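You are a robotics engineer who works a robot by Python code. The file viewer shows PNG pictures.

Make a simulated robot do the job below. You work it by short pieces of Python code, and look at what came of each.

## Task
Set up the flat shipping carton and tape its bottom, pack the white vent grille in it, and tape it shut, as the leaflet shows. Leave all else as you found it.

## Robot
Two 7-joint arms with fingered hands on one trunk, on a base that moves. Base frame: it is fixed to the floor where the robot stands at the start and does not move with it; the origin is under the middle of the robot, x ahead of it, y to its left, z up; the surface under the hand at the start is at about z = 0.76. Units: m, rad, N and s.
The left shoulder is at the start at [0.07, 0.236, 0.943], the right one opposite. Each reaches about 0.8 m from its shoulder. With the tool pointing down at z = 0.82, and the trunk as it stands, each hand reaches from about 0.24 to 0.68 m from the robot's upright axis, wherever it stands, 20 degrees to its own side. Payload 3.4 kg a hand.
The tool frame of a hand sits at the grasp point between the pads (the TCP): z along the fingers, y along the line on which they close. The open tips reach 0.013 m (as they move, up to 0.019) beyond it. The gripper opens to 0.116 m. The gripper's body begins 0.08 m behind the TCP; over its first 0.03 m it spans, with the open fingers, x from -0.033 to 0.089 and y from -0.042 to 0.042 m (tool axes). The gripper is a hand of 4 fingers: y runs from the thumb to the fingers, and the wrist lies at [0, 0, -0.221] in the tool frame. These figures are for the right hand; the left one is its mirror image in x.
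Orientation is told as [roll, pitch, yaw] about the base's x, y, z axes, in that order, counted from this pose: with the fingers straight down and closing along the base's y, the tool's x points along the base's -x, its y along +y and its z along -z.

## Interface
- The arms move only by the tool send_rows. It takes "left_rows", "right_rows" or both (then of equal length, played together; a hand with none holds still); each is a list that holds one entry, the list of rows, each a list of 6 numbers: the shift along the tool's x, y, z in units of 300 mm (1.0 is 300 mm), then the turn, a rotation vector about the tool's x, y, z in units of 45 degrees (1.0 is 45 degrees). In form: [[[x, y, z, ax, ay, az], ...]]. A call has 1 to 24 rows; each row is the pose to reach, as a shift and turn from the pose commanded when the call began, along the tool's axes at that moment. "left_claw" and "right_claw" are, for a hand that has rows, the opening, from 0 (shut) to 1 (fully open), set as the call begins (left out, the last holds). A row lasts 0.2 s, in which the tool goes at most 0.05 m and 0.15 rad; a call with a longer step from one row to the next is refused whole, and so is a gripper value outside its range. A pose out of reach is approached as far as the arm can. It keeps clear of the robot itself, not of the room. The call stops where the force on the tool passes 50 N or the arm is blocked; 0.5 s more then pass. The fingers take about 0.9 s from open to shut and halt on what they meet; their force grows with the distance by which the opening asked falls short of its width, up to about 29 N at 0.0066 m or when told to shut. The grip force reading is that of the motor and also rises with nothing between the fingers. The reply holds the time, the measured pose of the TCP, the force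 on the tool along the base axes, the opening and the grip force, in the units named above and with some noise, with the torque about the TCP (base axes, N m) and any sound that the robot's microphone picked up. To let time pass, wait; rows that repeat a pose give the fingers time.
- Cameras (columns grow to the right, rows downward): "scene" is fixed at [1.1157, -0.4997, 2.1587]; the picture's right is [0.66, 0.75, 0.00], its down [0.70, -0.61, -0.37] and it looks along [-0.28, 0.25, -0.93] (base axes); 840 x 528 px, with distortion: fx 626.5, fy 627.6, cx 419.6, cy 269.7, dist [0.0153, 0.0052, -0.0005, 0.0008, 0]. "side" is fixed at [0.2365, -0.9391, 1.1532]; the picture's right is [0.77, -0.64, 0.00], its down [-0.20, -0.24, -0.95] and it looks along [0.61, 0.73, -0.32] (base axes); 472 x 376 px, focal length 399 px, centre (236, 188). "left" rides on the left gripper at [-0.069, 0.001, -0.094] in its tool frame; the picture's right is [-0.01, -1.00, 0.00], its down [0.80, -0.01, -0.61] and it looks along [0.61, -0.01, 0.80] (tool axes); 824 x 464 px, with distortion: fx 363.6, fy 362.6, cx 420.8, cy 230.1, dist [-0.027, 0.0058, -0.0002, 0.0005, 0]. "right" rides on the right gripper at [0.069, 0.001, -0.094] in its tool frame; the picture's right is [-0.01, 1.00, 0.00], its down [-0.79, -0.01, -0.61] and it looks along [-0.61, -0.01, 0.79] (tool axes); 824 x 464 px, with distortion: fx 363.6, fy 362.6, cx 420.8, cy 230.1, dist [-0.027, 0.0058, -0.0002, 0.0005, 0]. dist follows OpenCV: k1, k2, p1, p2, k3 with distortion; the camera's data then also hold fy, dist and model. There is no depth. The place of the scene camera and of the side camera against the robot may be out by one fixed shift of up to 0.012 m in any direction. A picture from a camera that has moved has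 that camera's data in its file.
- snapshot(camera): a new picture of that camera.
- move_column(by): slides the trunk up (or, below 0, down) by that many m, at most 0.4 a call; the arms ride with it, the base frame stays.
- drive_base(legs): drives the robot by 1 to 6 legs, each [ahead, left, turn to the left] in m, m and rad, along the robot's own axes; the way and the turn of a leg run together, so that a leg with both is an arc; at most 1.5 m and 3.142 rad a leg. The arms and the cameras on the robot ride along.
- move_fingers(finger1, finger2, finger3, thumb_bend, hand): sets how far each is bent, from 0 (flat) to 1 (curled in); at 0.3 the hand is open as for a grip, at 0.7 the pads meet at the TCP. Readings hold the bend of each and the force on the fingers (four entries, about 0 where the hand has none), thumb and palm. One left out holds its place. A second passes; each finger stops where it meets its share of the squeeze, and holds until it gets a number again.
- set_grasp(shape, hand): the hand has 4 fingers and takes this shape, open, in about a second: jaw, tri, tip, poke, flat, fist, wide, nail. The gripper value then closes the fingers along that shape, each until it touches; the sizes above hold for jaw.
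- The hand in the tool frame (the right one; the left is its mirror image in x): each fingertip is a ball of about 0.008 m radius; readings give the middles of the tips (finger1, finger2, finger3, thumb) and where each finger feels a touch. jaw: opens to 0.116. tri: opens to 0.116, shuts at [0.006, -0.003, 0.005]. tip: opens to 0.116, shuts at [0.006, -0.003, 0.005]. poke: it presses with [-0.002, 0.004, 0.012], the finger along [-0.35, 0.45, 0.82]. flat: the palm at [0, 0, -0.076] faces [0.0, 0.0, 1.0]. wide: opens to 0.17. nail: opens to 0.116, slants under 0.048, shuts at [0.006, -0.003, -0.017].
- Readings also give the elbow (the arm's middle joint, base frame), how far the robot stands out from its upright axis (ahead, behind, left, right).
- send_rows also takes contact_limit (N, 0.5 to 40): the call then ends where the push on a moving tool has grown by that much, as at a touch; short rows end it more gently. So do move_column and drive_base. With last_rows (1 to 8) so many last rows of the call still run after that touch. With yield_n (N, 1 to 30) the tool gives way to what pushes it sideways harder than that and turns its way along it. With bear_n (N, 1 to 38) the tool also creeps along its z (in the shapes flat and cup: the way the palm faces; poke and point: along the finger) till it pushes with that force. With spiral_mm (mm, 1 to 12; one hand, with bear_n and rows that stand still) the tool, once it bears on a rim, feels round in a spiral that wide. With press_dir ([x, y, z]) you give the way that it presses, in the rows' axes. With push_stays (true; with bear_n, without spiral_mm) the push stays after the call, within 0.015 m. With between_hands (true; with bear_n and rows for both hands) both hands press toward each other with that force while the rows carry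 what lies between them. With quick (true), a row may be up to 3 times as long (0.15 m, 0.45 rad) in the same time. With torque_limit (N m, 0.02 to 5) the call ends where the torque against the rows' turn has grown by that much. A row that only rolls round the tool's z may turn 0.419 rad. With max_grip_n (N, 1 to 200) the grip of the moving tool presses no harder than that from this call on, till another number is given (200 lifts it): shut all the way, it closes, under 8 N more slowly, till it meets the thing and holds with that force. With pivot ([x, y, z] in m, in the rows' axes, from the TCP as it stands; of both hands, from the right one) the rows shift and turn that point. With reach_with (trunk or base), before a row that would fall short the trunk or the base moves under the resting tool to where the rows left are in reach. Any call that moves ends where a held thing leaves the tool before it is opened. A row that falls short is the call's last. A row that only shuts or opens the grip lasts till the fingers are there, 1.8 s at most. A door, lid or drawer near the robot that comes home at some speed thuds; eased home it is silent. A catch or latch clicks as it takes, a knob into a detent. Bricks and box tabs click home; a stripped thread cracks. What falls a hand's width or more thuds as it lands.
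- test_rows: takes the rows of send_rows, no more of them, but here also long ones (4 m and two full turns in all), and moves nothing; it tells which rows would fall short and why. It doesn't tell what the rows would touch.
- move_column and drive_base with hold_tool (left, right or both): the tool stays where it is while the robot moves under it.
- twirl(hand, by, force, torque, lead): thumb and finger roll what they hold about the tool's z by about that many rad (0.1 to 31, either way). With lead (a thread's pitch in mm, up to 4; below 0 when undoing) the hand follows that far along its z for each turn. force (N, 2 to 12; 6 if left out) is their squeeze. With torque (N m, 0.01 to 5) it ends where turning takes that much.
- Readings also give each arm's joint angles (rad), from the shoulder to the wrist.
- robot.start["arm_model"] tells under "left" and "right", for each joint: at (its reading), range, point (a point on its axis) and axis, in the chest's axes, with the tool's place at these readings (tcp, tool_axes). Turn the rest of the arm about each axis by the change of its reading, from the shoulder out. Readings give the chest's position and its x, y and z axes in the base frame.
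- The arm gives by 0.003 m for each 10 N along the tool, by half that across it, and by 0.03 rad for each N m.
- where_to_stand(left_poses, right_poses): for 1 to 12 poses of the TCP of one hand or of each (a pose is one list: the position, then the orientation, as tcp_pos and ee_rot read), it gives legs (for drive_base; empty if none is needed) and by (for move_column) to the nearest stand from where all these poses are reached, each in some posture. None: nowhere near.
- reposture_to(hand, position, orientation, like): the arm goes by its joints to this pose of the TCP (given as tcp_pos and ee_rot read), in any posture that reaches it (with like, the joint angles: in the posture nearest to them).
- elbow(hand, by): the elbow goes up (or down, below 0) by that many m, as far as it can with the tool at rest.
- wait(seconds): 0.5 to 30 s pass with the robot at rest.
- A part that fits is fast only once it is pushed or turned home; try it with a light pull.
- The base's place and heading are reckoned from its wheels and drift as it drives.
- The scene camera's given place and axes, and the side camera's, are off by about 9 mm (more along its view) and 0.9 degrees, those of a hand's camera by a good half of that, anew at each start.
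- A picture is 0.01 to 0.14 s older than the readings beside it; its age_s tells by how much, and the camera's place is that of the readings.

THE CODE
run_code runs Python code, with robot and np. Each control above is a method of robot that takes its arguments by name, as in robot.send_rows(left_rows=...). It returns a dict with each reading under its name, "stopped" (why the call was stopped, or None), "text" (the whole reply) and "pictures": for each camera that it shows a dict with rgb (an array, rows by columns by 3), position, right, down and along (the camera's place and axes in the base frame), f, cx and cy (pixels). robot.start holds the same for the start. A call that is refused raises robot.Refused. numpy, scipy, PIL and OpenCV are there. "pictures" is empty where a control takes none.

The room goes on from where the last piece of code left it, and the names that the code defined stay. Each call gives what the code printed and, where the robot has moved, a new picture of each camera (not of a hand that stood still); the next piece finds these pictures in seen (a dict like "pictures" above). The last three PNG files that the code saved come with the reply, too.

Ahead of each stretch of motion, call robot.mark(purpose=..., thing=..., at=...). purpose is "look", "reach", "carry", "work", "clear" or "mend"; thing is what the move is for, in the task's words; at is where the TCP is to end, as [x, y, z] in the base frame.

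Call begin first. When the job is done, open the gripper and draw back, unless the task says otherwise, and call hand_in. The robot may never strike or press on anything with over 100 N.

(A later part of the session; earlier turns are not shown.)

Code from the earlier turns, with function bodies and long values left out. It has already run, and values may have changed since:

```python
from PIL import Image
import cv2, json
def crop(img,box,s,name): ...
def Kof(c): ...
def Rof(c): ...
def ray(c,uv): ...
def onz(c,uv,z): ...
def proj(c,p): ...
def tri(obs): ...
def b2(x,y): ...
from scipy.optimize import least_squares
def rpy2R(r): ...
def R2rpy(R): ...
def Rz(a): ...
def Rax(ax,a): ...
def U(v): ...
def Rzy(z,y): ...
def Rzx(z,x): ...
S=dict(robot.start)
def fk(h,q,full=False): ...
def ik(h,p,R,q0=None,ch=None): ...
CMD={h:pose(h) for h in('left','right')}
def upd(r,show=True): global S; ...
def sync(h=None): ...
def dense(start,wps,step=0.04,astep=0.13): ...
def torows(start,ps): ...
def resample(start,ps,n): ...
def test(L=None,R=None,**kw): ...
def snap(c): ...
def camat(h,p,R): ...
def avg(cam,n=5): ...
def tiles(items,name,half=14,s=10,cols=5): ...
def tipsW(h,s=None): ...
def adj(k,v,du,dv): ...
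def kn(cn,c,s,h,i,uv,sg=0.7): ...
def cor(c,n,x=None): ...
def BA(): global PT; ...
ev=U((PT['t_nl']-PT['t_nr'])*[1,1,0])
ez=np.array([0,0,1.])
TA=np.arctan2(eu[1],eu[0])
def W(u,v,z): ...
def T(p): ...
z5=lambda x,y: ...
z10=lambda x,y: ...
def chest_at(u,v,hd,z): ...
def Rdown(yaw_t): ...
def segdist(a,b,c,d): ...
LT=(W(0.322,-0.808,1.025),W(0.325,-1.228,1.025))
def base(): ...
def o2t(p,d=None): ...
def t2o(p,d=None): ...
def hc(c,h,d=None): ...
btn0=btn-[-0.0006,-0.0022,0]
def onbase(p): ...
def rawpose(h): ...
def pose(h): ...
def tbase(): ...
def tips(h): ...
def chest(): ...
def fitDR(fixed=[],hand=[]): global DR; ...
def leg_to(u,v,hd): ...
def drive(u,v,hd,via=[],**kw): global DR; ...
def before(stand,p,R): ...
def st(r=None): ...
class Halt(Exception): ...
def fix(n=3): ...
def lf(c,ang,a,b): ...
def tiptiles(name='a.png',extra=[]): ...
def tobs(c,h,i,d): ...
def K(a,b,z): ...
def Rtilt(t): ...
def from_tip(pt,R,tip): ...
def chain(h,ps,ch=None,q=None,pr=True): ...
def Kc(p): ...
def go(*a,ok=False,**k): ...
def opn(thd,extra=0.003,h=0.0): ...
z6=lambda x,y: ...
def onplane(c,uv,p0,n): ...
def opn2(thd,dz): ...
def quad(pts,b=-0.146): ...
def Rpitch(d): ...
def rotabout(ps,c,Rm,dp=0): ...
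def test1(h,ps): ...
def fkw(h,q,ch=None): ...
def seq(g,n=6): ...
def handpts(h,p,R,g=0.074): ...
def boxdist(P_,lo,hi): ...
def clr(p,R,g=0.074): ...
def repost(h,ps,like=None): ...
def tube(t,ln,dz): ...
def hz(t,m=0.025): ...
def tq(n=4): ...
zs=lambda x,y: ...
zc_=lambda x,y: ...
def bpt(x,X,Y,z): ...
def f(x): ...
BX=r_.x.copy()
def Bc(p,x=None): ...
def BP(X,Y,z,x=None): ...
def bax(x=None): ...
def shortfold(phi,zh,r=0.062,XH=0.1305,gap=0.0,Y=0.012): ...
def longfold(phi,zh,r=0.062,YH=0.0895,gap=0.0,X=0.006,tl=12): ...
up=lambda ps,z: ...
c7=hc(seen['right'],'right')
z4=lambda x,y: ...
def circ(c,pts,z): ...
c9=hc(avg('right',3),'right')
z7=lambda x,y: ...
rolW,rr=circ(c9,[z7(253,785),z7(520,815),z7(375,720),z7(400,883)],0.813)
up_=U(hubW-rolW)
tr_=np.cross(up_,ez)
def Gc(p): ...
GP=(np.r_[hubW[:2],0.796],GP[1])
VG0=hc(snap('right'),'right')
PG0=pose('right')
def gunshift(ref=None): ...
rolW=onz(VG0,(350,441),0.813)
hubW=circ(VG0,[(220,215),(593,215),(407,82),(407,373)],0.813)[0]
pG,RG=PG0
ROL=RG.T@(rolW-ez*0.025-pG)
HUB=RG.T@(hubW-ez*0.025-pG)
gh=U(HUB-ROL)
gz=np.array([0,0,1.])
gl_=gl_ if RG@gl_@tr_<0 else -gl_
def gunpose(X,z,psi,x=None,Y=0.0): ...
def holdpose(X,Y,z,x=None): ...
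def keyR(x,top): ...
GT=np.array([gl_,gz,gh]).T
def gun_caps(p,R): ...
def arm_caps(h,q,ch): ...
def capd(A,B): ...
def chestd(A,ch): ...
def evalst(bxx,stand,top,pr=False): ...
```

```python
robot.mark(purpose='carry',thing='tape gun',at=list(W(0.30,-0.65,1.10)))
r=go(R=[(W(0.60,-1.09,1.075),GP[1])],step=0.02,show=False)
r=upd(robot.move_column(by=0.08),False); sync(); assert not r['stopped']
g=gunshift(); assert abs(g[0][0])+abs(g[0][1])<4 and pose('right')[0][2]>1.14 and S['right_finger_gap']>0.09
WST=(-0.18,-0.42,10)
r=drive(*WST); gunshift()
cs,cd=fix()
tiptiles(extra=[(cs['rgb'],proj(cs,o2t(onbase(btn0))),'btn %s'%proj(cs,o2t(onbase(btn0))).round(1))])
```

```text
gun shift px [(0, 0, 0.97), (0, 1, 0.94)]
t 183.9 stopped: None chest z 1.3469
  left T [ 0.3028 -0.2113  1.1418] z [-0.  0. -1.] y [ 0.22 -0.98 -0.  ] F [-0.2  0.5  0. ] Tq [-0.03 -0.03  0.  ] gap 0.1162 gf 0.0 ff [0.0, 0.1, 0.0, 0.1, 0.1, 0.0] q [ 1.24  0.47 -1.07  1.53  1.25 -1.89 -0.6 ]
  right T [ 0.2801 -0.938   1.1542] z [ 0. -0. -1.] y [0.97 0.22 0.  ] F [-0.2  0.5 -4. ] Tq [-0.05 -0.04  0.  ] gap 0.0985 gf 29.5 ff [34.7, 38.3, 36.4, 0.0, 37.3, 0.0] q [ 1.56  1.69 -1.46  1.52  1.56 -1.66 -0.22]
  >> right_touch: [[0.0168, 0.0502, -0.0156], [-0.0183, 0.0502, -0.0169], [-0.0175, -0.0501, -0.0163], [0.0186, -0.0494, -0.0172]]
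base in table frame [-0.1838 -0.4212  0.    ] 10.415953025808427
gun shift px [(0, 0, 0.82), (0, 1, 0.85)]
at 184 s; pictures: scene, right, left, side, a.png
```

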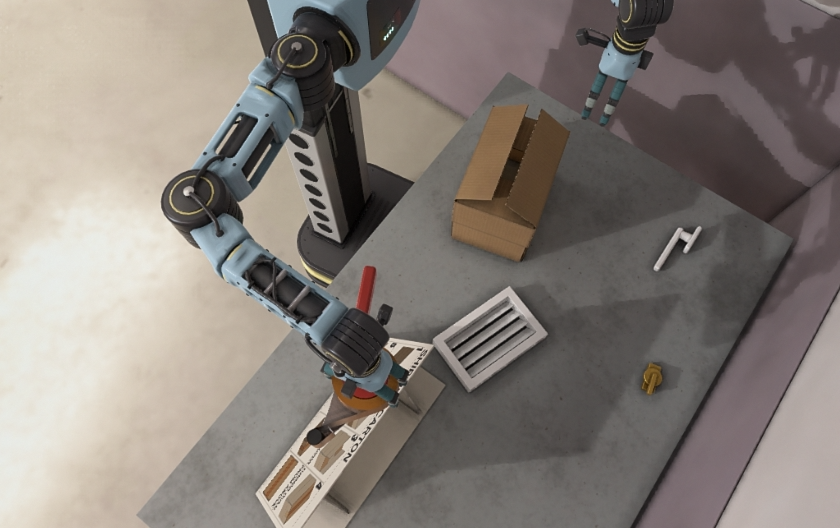

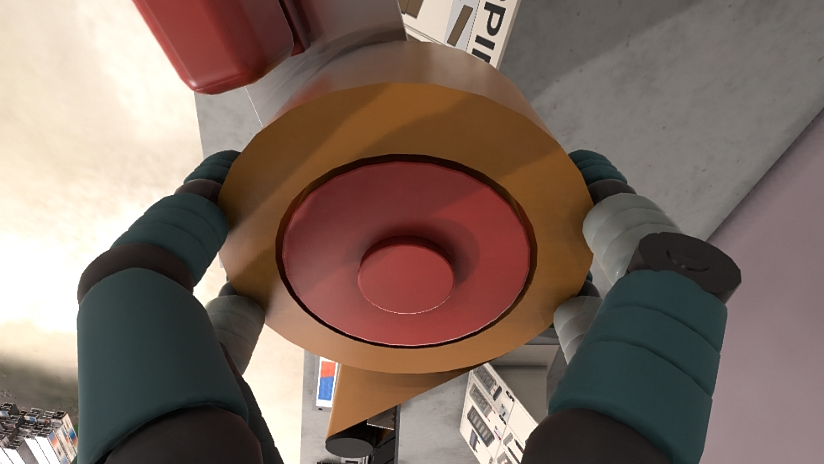

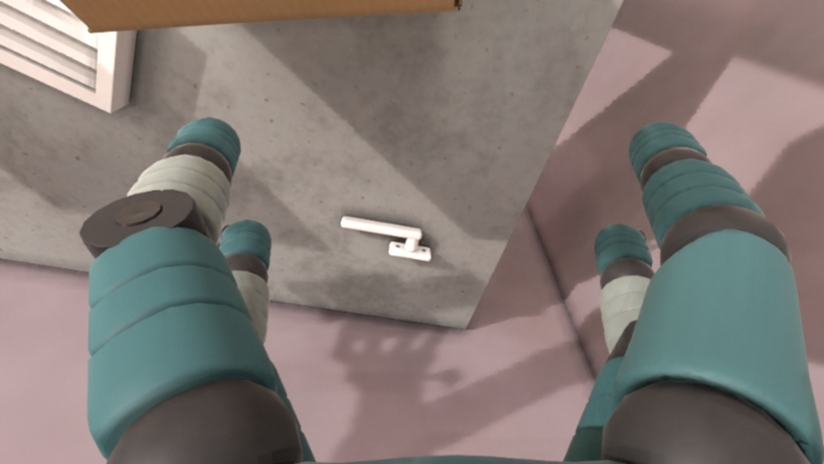

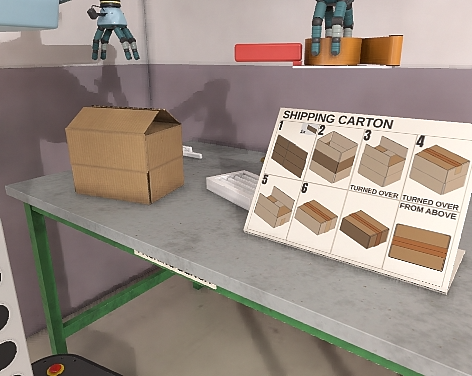

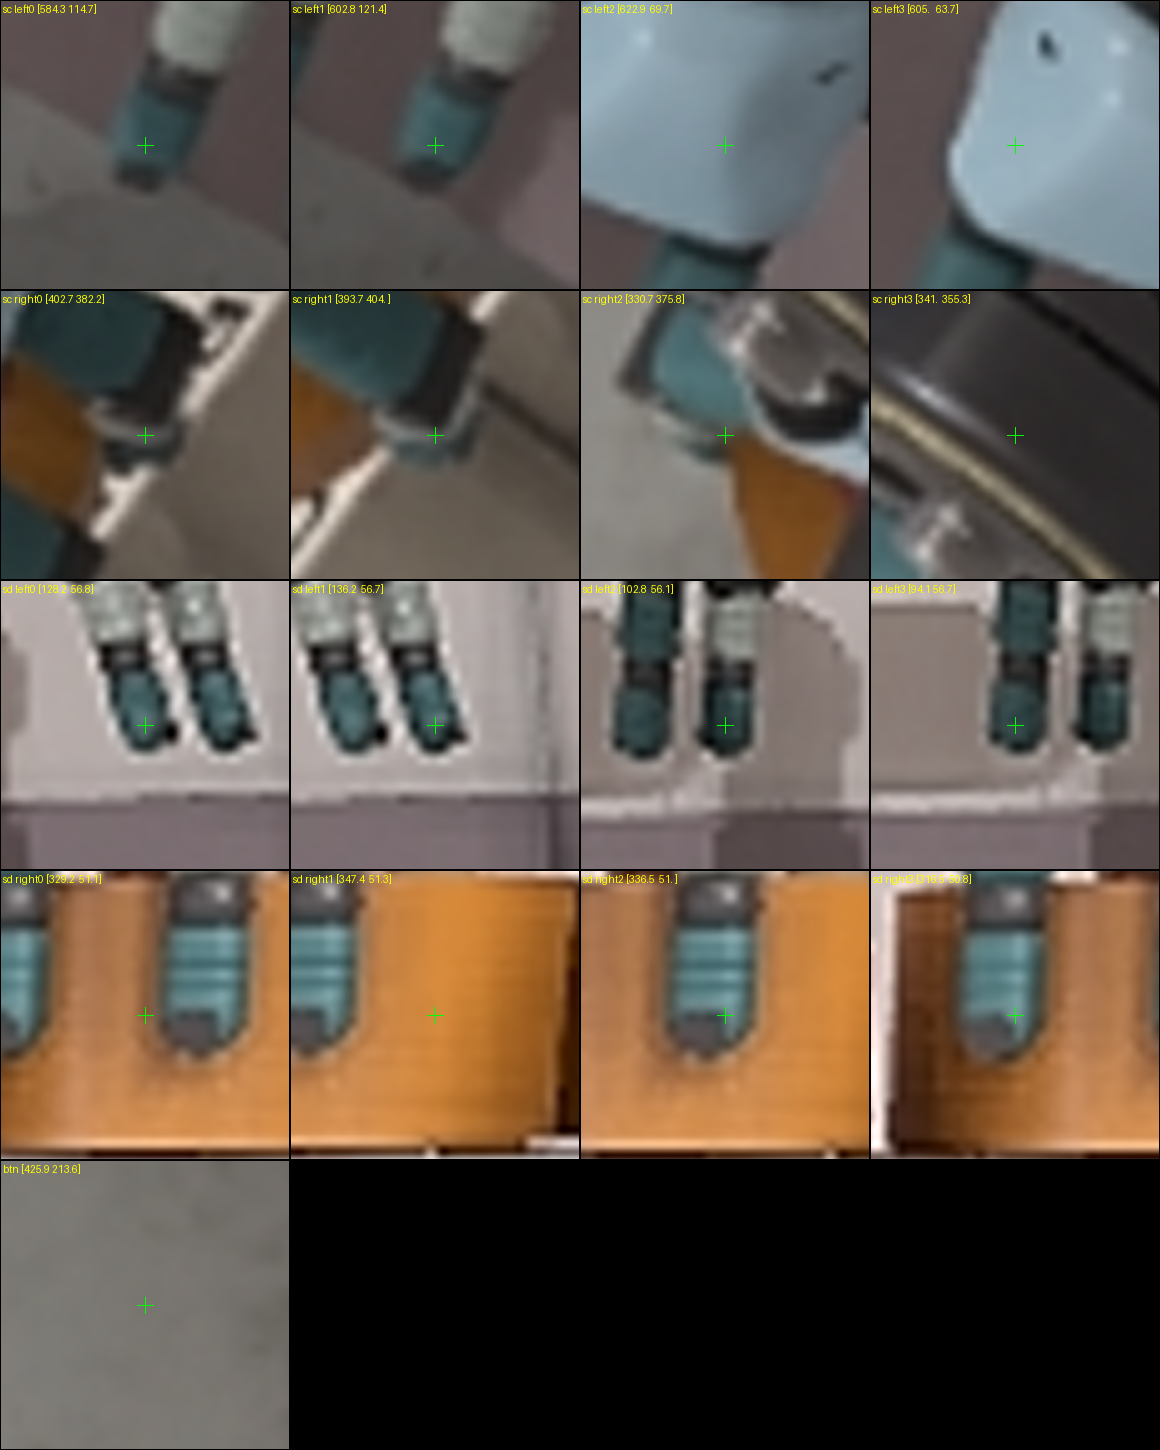

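```python
fitDR([tobs(cs,'left',0,(.2,.3)),tobs(cs,'left',1,(.2,.1)),tobs(cs,'right',1,(-.5,-1)),tobs(cd,'left',0,(0,0)),tobs(cd,'left',1,(0,0)),tobs(cd,'left',2,(0,.5)),tobs(cd,'left',3,(.3,0)),tobs(cd,'right',2,(-1.4,.3)),tobs(cd,'right',3,(-1.5,.3))])
BX[:2]=T(BP(0.002,0,0))[:2]; BX[2]=17.0; bx,by=bax()
RH=Rzy(-ez,-by); TF=[0,-0.066,0.005]
p0=from_tip(BP(-0.098,-0.115,0.90),RH,TF); p1=from_tip(BP(-0.098,-0.099,0.90),RH,TF); piv=BP(0.11,0.06,0)
arc=[rotabout(p1,piv,Rz(a)) for a in np.linspace(3,41,13)]
wp=[(BP(-0.07,-0.16,1.06),RH),(p0[0]+ez*0.06,RH),p0]
robot.mark(purpose='reach',thing='carton',at=list(p0[0]))
t=test(L=wp+arc[3::3])
if 'every row' in t['text']:
    r=go(L=wp,show=False)
    robot.mark(purpose='work',thing='carton',at=list(arc[-1][0]))
    r=go(L=[(*p1,2)]+[(*a,1) for a in arc])
    cs,cd=fix(); crop(cd['rgb'],(40,60,260,240),6,'a.png'); crop(cs['rgb'],(430,90,620,300),6,'b.png')
```

```text
DR [ 0.0099  0.0091 -0.0305] res [ 0.4 -0.7  0.4 -0.3 -0.4 -0.2 -0.  -0.   0.  -0.   0.2 -0.7 -0.3 -0.   0.4 -0.4  0.6 -0.4 -0.   0.1 -0.1]
left hand would fall short: row 20, 21, 22, 23, 24 (row 20: the arm would meet the robot's body; short by 0.009 m and 0.035 rad; no clear posture reaches the last pose from here; it does with the base 0.071 m ahead and -0.071 to the left; it does with the tool turned by [-0.157, -0.506, 0.0] rad about the base axes; with reach_with the robot looks for a place from which the rows are in reach)
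left fingertips at the last pose, as now bent (base frame): [[0.795, -0.072, 0.9], [0.831, -0.084, 0.9], [0.872, 0.042, 0.901], [0.837, 0.053, 0.9]]
at 184 s; pictures: scene, side
```

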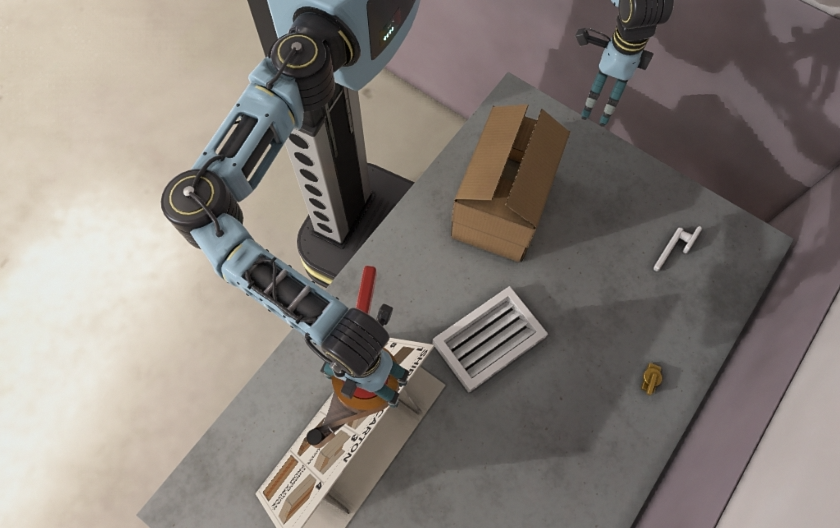

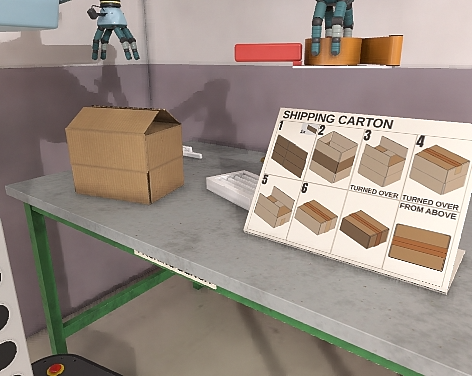

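```python
RL=Rzy(-ez,-bx); TF=[0.019,0.066,0.005]
p0=from_tip(BP(-0.105,-0.118,0.925),RL,TF); p1=from_tip(BP(-0.105,-0.100,0.925),RL,TF); print(Bc(p0[0]))
arc=[rotabout(p1,piv,Rz(a)) for a in np.linspace(3,41,13)]
wp=[(BP(-0.03,-0.135,1.06),RL),(p0[0]+ez*0.06,RL),p0]
t=test(L=wp+arc[3::3])
if 'every row' in t['text']:
    robot.mark(purpose='reach',thing='carton',at=list(p0[0]))
    r=go(L=wp,show=False)
    robot.mark(purpose='work',thing='carton',at=list(arc[-1][0]))
    r=go(L=[(*p1,2)]+[(*a,1) for a in arc])
    cs,cd=fix(); crop(cd['rgb'],(40,60,260,240),6,'a.png'); crop(cs['rgb'],(430,90,620,300),6,'b.png')
```

```text
[-0.039 -0.137  0.93 ]
every row is in reach
left fingertips at the last pose, as now bent (base frame): [[0.849, 0.009, 0.925], [0.861, 0.045, 0.925], [0.735, 0.086, 0.926], [0.724, 0.051, 0.925]]
t 191.2 stopped: None chest z 1.3456
  left T [ 0.2676 -0.4556  0.9288] z [-0.  0. -1.] y [ 0.85 -0.53 -0.  ] F [ 0.1 -1.4 -0.2] Tq [ 0.01  0.02 -0.05] gap 0.1162 gf 0.1 ff [0.1, 0.4, 0.1, 0.0, 0.0, 0.0] q [ 1.03 -0.21 -1.48  0.95  1.02 -1.42  0.44]
  right T [ 0.2781 -0.937   1.1543] z [ 0. -0. -1.] y [0.98 0.22 0.  ] F [ 0.  -0.3 -4.7] Tq [-0.07 -0.05 -0.02] gap 0.0979 gf 29.0 ff [35.5, 37.6, 37.0, 0.0, 35.9, 0.0] q [ 1.56  1.69 -1.46  1.52  1.56 -1.66 -0.21]
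  >> left_touch: [-, [0.0267, 0.0607, -0.0164], -, -]
  >> right_touch: [[0.0167, 0.0493, -0.0161], [-0.0179, 0.0498, -0.0156], [-0.0167, -0.0498, -0.0168], [0.0179, -0.0497, -0.0172]]
  >> left joints allow a turn about the tool's z of: [3.491, -2.618]
at 191 s; pictures: scene, left, side, a.png, b.png
```

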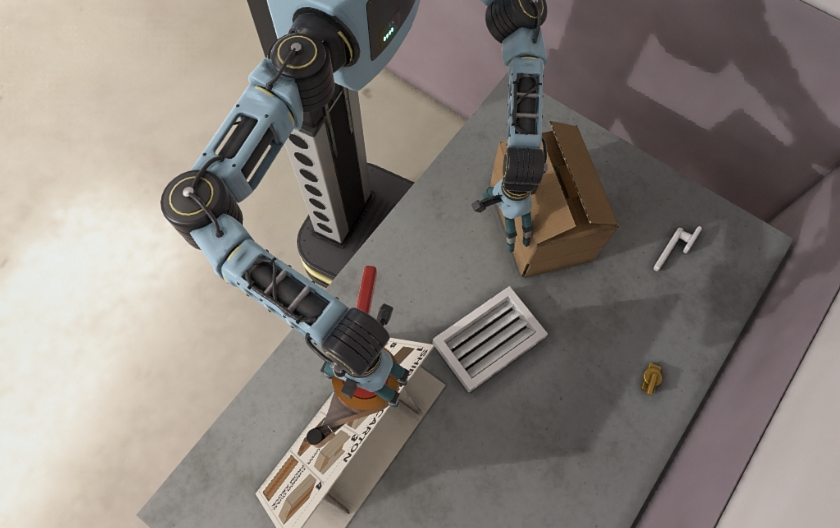

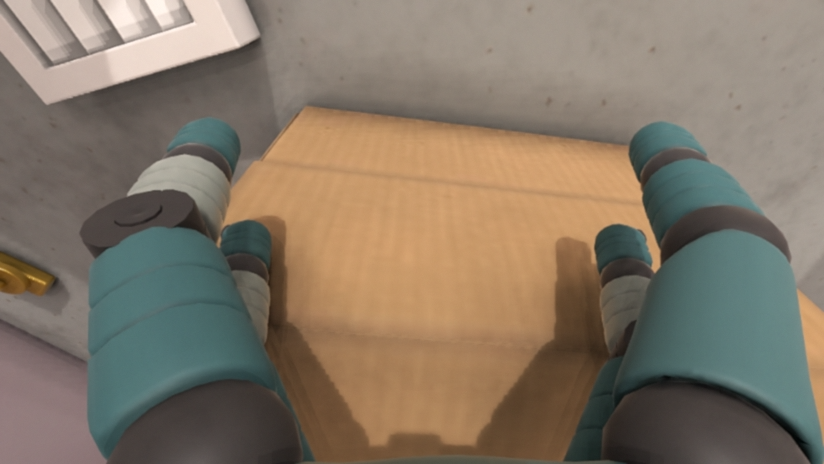

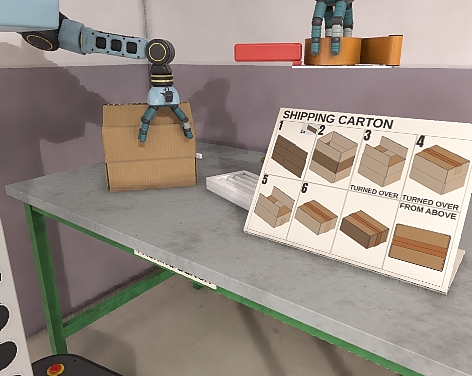

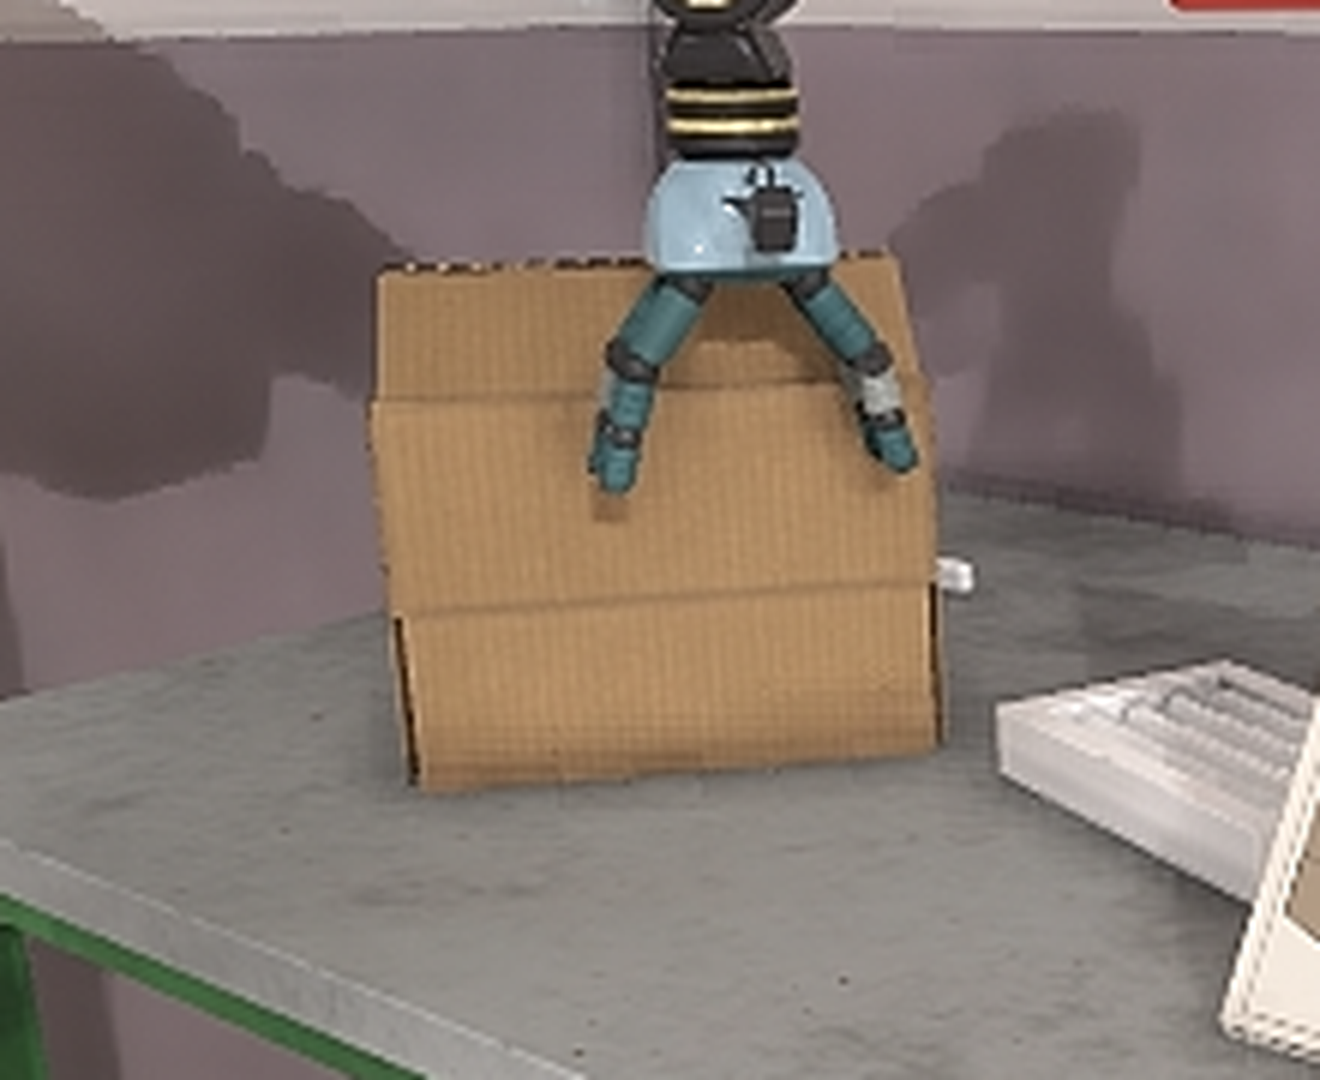

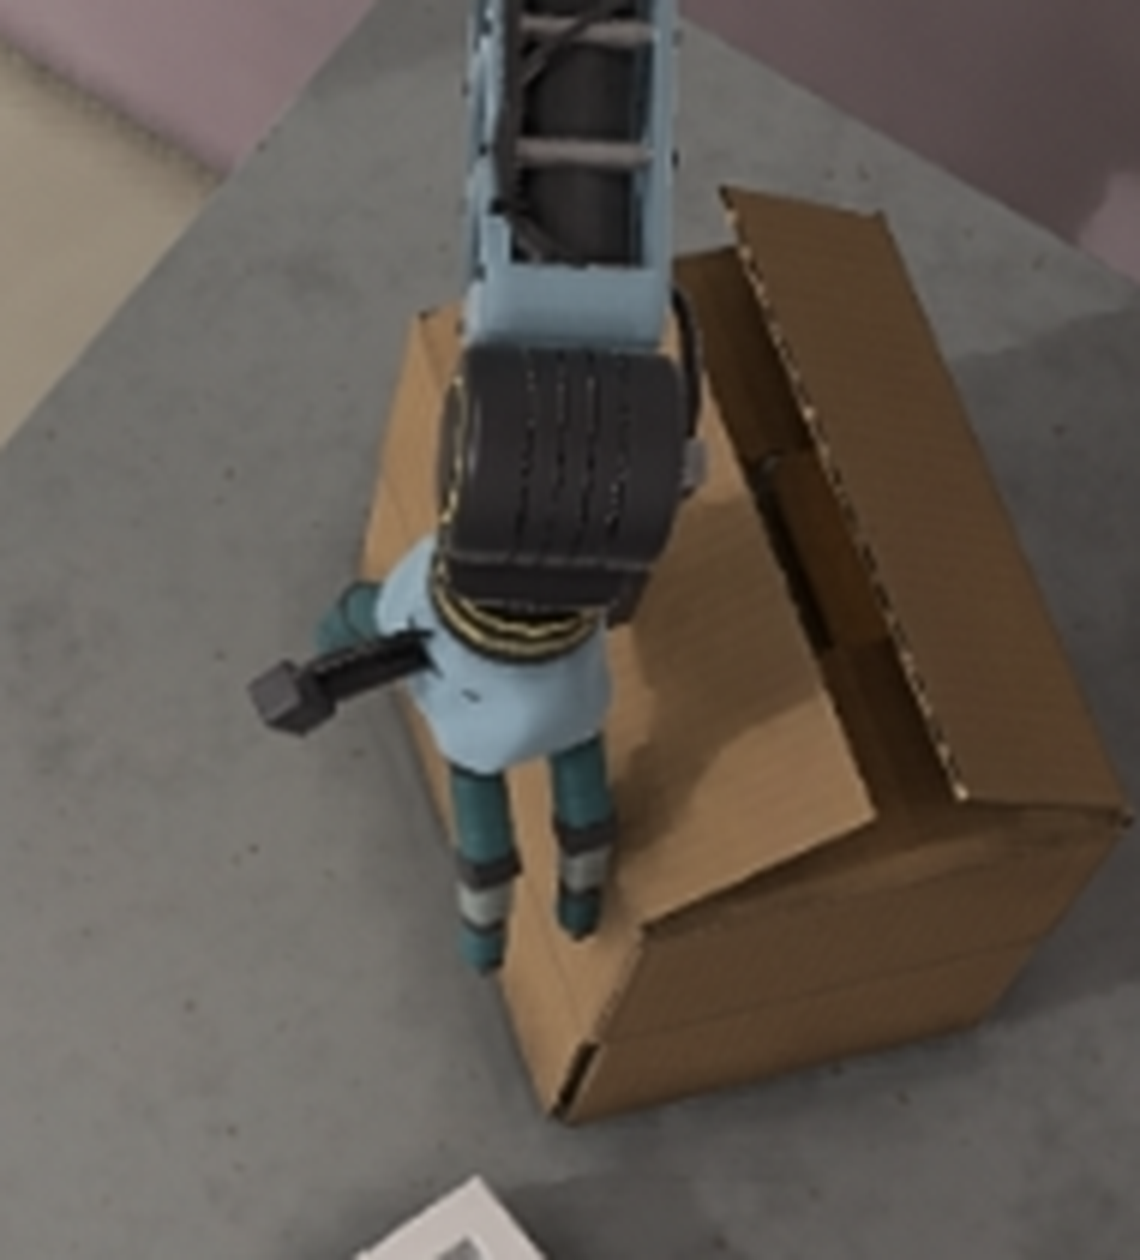

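```python
LB,WB=0.263,0.183
def fitbox(obs,x0,top,pr=True):
    "obs: (cam, uv, X, Y, dz below top)"
    def f(x):
        return np.concatenate([proj(c,bpt(x,X,Y,top-dz))-np.array(uv) for c,uv,X,Y,dz in obs]+[[x[3]/2]])
    r=least_squares(f,list(x0[:3])+[0],x_scale=[.01,.01,1,1])
    if pr: print(r.x,r.fun.round(1))
    return r.x
zs=lambda x,y:(40+x/6-.5,60+y/6-.5); zc_=lambda x,y:(430+x/6-.5,90+y/6-.5); l,w=LB/2,WB/2
BX=fitbox([(cs,zc_(420,314),l,-w,0),(cs,zc_(884,213),l,w,0),(cs,zc_(1130,820),-l,w,0),(cs,zc_(640,932),-l,-w,0),(cs,zc_(592,1043),-l,-w,0.1),(cd,zs(370,403),l,-w,0),(cd,zs(928,378),-l,-w,0),(cd,zs(395,617),l,-w,0.1),(cd,zs(938,580),-l,-w,0.1)],(0.29,-0.33,55),0.951)
bx,by=bax()
for v in[(722,188),(962,797),(874,815)]: print(Bc(onz(cs,zc_(*v),1.004)))
evalst(tuple(BX[:3]),(*T(tbase()[0])[:2],np.degrees(tbase()[1]-TA),1.345),0.952,True)
```

```text
[ 0.3144 -0.3264 50.8138  0.0676] [ 0.3 -0.1 -0.3 -0.3  0.1  0.3  0.3  1.1  0.   0.2 -0.6  0.6 -0.1  0.6 -0.7 -0.5 -0.4 -0.1  0. ]
[0.1246 0.0135 1.004 ]
[-0.1278  0.0143  1.004 ]
[-0.1268 -0.0171  1.004 ]
(np.float64(0.3144120920112916), np.float64(-0.3264374401917602), np.float64(50.81383521421711)) (np.float64(-0.18385127396187764), np.float64(-0.4183327113780099), np.float64(10.183417267538568), 1.345) err 0.0 arm [ 0.23   0.166  0.039 -0.021  0.053  0.093  0.162  0.135] chest 0.051 leaf 0.079 q4 0.95 0.57 q6 [0.86 0.65 0.68 0.92 1.15 1.31 1.3  1.29]
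[ 1.09  0.62 -2.02  0.95  1.23  0.86  2.2 ]
[ 1.2   0.85 -1.92  1.44  1.36  0.65  1.75]
[ 1.16  0.85 -1.92  1.77  1.78  0.68  1.02]
[ 1.16  0.66 -2.03  1.95  2.09  0.92  0.1 ]
[ 1.06  0.39 -2.08  1.92  2.19  1.15 -0.42]
[ 0.9   0.07 -2.12  1.72  2.23  1.31 -0.76]
[ 0.76 -0.06 -2.22  1.38  2.14  1.3  -0.75]
[ 0.73 -0.07 -2.13  1.47  2.15  1.29 -0.55]
[ 1.07  0.44 -1.44  1.58  1.12 -1.49 -1.3 ]
[ 1.21  0.   -1.36  0.57  1.2  -1.38 -1.87]
at 191 s; pictures: none, as the robot has not moved
```

```python
def evalst2(bxx,stand,top,X2=0.03,Y2=0.115):
    ch=chest_at(*stand)
    KS=[(-0.155,-0.05,-35),(-0.135,0.012,-25),(-0.05,0.012,-15),(-0.04,0.012,0),(-0.03,0.012,15),(-0.01,0.012,28),(0.04,0.012,38),(0.14,0.005,50),(0.145,-0.05,60),(0.20,-0.05,40)]
    KR=[gunpose(X,top+z,ps,bxx) for X,z,ps in KS]
    q=[1.09,0.62,-2.02,0.95,1.23,0.86,2.2]; qs=[]; err=0
    for p,R in KR: q,e1,e2=ik('right',p,R,q,ch); qs.append(q); err=max(err,e1)
    q1,e1,_=ik('left',*holdpose(0.085,0,top+0.013,bxx),[1.1,0.5,-1.3,1.6,1.2,-1.5,-1.2],ch); q2,e2,_=ik('left',*holdpose(X2,Y2,top+0.013,bxx),q1,ch); err=max(err,e1,e2)
    d=[];dc=[]
    for i,(ps,q) in enumerate(zip(KR,qs)):
        A=gun_caps(*ps)+arm_caps('right',q,ch)[1:]; d.append(capd(A,arm_caps('left',q1 if i<3 else q2,ch)[:2])); dc.append(chestd(A[:3]+A[4:],ch))
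    dl=min(capd(arm_caps('right',q,ch)+gun_caps(*ps),[(LT[0]+ev*0.013,LT[1],0.005)]) for q,ps in zip(qs,KR))
    print(stand,'err',round(err,4),'arm',np.round(d,3),'chest',round(min(dc),3),'leaf',round(dl,3),'q4',round(min(q[3] for q in qs),2),round(q2[3],2),'q2min',round(min(q[1] for q in qs),2),'q6',np.round([q[5] for q in qs[:3]],2))
    return qs,q1,q2
for stand in[(-0.184,-0.418,10,1.345),(-0.15,-0.39,0,1.345),(-0.14,-0.38,-5,1.345),(-0.13,-0.40,0,1.345),(-0.14,-0.36,5,1.345)]: evalst2(tuple(BX[:3]),stand,0.952)
```

```text
(-0.184, -0.418, 10, 1.345) err 0.0 arm [0.23  0.166 0.039 0.034 0.009 0.023 0.057 0.086 0.158 0.129] chest 0.051 leaf 0.079 q4 0.95 0.89 q2min -0.05 q6 [0.86 0.64 0.67]
(-0.15, -0.39, 0, 1.345) err 0.0 arm [0.23  0.166 0.039 0.046 0.045 0.05  0.068 0.105 0.17  0.145] chest 0.044 leaf 0.081 q4 0.9 1.42 q2min -0.07 q6 [0.87 0.63 0.61]
(-0.14, -0.38, -5, 1.345) err 0.0 arm [0.23  0.166 0.039 0.046 0.045 0.05  0.072 0.116 0.179 0.157] chest 0.042 leaf 0.084 q4 0.81 1.58 q2min -0.08 q6 [0.89 0.63 0.57]
(-0.13, -0.4, 0, 1.345) err 0.0 arm [0.23  0.166 0.039 0.046 0.045 0.05  0.07  0.109 0.173 0.15 ] chest 0.044 leaf 0.075 q4 1.05 1.54 q2min -0.12 q6 [0.83 0.61 0.64]
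(-0.14, -0.36, 5, 1.345) err 0.0 arm [0.23  0.166 0.039 0.046 0.045 0.05  0.068 0.104 0.169 0.144] chest 0.044 leaf 0.081 q4 1.08 1.32 q2min 0.1 q6 [0.91 0.68 0.66]
at 191 s; pictures: none, as the robot has not moved
```

```python
WST=(-0.145,-0.39,0)
h1=holdpose(0.085,0,1.06); pre=before(WST,*h1)
robot.mark(purpose='reach',thing='long flaps',at=list(holdpose(0.085,0,0.965)[0]))
p,R=CMD['left']
r=go(L=[(p-by*0.02+ez*0.05,R),(p-by*0.01+ez*0.12+bx*0.03,Rz(-15)@R),pre],lc=0.62,show=False)
r=drive(*WST); gunshift()
def boxclear(caps,top,x=None):
    out=9
    for a,b,r_ in caps:
        Q=np.array([Bc(a+(b-a)*s,x) for s in np.linspace(0,1,8)]); out=min(out,boxdist(Q,np.array([-0.132,-0.092,0]),np.array([0.132,0.092,top]))-r_)
    return out
def leafclear(caps):
    out=9
    for s in np.linspace(0,1,5): out=min(out,capd(caps,[(W(0.322-0.15*s,-0.795,1.025-0.26*s),W(0.325-0.15*s,-1.215,1.025-0.26*s),0.005)]))
    return out
q0=np.array(S['right_joint angles'])
for X,z,ps,Y in[(-0.20,1.02,-30,0),(-0.18,1.05,-20,-0.03),(-0.16,1.08,-10,-0.05)]:
    g=gunpose(X,z,ps,Y=Y); q1,e1,e2=ik('right',*g,[1.3,0.9,-1.95,1.3,1.3,0.6,1.8]); print(q1.round(2),e1)
    o=[]
    for s in np.linspace(0,1,9):
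        q=q0+(q1-q0)*s; p,R,_=fkw('right',q); A=gun_caps(p,R)+arm_caps('right',q,chest())
        o.append(np.r_[T(p),leafclear(A),boxclear(A,1.005),capd(A,arm_caps('left',S['left_joint angles'],chest())),capd(gun_caps(p,R),arm_caps('right',q,chest())[:2])])
    print(np.round(o,3))
```

```text
t 197.4 stopped: None chest z 1.3455
  left T [ 0.2482 -0.272   1.0601] z [ 0. -0. -1.] y [-0.64 -0.77 -0.  ] F [-0.   0.4  0. ] Tq [-0.02 -0.02  0.01] gap 0.0727 gf 0.1 ff [0.1, 0.0, 0.0, 0.1, 0.1, 0.1] q [ 1.25  0.76 -1.44  2.07  1.32 -1.6  -0.97]
  right T [ 0.2142 -0.9839  1.1537] z [-0. -0. -1.] y [ 1.    0.04 -0.  ] F [ 0.3 -0.4 -3.3] Tq [-0.02 -0.03 -0.01] gap 0.0979 gf 29.2 ff [35.9, 37.6, 37.2, 0.1, 35.8, 0.0] q [ 1.56  1.68 -1.46  1.52  1.56 -1.66 -0.22]
  >> right_touch: [[0.0165, 0.0489, -0.0162], [-0.0171, 0.049, -0.0164], [-0.0169, -0.0496, -0.0163], [0.0186, -0.0499, -0.017]]
base in table frame [-0.1447 -0.3871  0.    ] -0.30171038335549505
gun shift px [(0, 0, 0.79), (-1, 0, 0.75)]
[ 1.43  0.68 -2.08  1.26  1.14  0.67  2.24] 3.666135831131871e-06
[[ 0.212 -0.985  1.155  0.098  0.402  0.352  0.116]
 [ 0.297 -0.971  1.128  0.033  0.311  0.352  0.117]
 [ 0.377 -0.943  1.11   0.027  0.261  0.352  0.117]
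 [ 0.447 -0.897  1.099  0.026  0.249  0.352  0.117]
 [ 0.504 -0.834  1.096  0.087  0.26   0.352  0.117]
 [ 0.543 -0.757  1.098  0.131  0.264  0.352  0.117]
 [ 0.558 -0.671  1.105  0.116  0.21   0.343  0.117]
 [ 0.548 -0.581  1.115  0.108  0.148  0.295  0.117]
 [ 0.512 -0.497  1.127  0.113  0.04   0.229  0.117]]
[ 1.46  0.91 -1.99  1.63  1.19  0.51  1.9 ] 1.779222309591702e-06
[[ 0.212 -0.985  1.155  0.098  0.402  0.352  0.116]
 [ 0.289 -0.965  1.134  0.04   0.315  0.352  0.117]
 [ 0.362 -0.929  1.12   0.032  0.251  0.352  0.117]
 [ 0.425 -0.877  1.114  0.029  0.214  0.352  0.117]
 [ 0.473 -0.81   1.115  0.069  0.208  0.352  0.117]
 [ 0.503 -0.733  1.121  0.11   0.224  0.314  0.117]
 [ 0.511 -0.65   1.132  0.143  0.187  0.266  0.117]
 [ 0.497 -0.568  1.148  0.133  0.121  0.22   0.117]
 [ 0.462 -0.495  1.166  0.136  0.036  0.191  0.117]]
[ 1.43  1.07 -1.86  1.9   1.33  0.36  1.51] 5.4696533343620065e-06
[[ 0.212 -0.985  1.155  0.098  0.402  0.352  0.116]
 [ 0.284 -0.957  1.138  0.045  0.319  0.352  0.117]
 [ 0.349 -0.913  1.127  0.033  0.246  0.352  0.117]
 [ 0.404 -0.854  1.123  0.035  0.189  0.335  0.117]
 [ 0.444 -0.783  1.126  0.059  0.165  0.297  0.117]
 [ 0.465 -0.705  1.136  0.087  0.183  0.247  0.117]
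 [ 0.468 -0.625  1.152  0.142  0.17   0.193  0.117]
 [ 0.451 -0.55   1.174  0.167  0.101  0.149  0.117]
 [ 0.418 -0.485  1.202  0.174  0.05   0.135  0.117]]
at 197 s; pictures: scene, right, left, side
```

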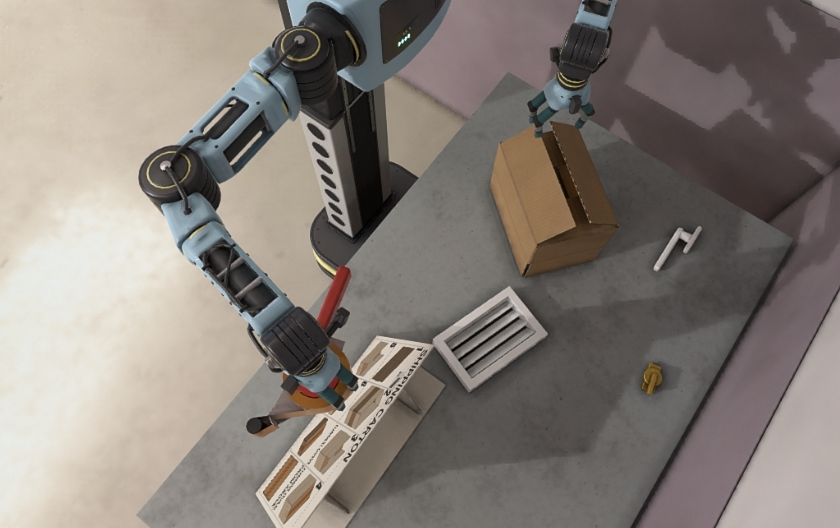

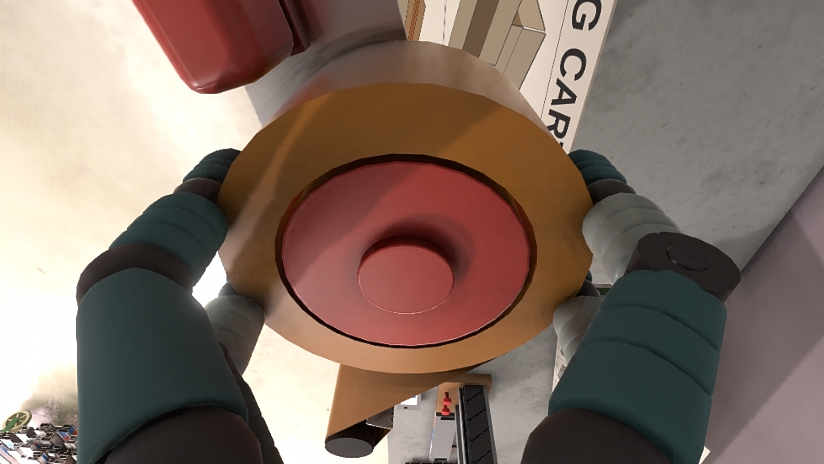

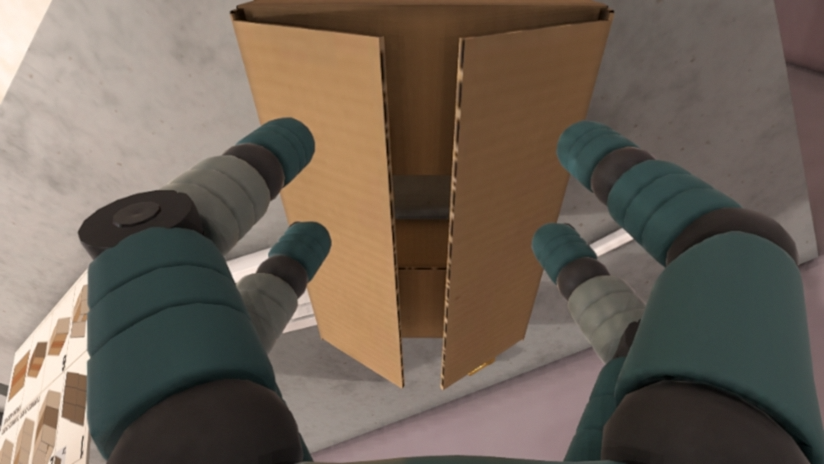

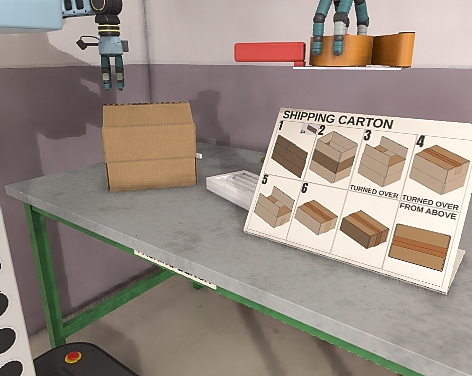

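```python
st()
```

```text
t 197.4 stopped: None chest z 1.3455
  left T [ 0.2482 -0.272   1.0601] z [ 0. -0. -1.] y [-0.64 -0.77 -0.  ] F [-0.   0.4  0. ] Tq [-0.02 -0.02  0.01] gap 0.0727 gf 0.1 ff [0.1, 0.0, 0.0, 0.1, 0.1, 0.1] q [ 1.25  0.76 -1.44  2.07  1.32 -1.6  -0.97]
  right T [ 0.2142 -0.9839  1.1537] z [-0. -0. -1.] y [ 1.    0.04 -0.  ] F [ 0.3 -0.4 -3.3] Tq [-0.02 -0.03 -0.01] gap 0.0979 gf 29.2 ff [35.9, 37.6, 37.2, 0.1, 35.8, 0.0] q [ 1.56  1.68 -1.46  1.52  1.56 -1.66 -0.22]
  >> right_touch: [[0.0165, 0.0489, -0.0162], [-0.0171, 0.049, -0.0164], [-0.0169, -0.0496, -0.0163], [0.0186, -0.0499, -0.017]]
at 197 s; pictures: none, as the robot has not moved
```

```python
cs,cd=fix()
Image.fromarray(cs['rgb'].astype(np.uint8)).resize((1680,1056),Image.LANCZOS).save('sc.png')
Image.fromarray(cd['rgb'].astype(np.uint8)).resize((1416,1128),Image.LANCZOS).save('sd.png')
a=snap('left'); b=snap('right')
Image.fromarray(np.vstack([a['rgb'],b['rgb']])).resize((1236,1392),Image.LANCZOS).save('hands.png')
print(GT, ROL, gl_, gh)
```

```text
[[ 0.2607  0.      0.9654]
 [-0.9654  0.      0.2607]
 [ 0.      1.     -0.0012]] [-0.1196 -0.0314  0.0074] [ 0.2607 -0.9654  0.    ] [ 0.9654  0.2607 -0.0012]
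at 197 s; pictures: sc.png, sd.png, hands.png
```

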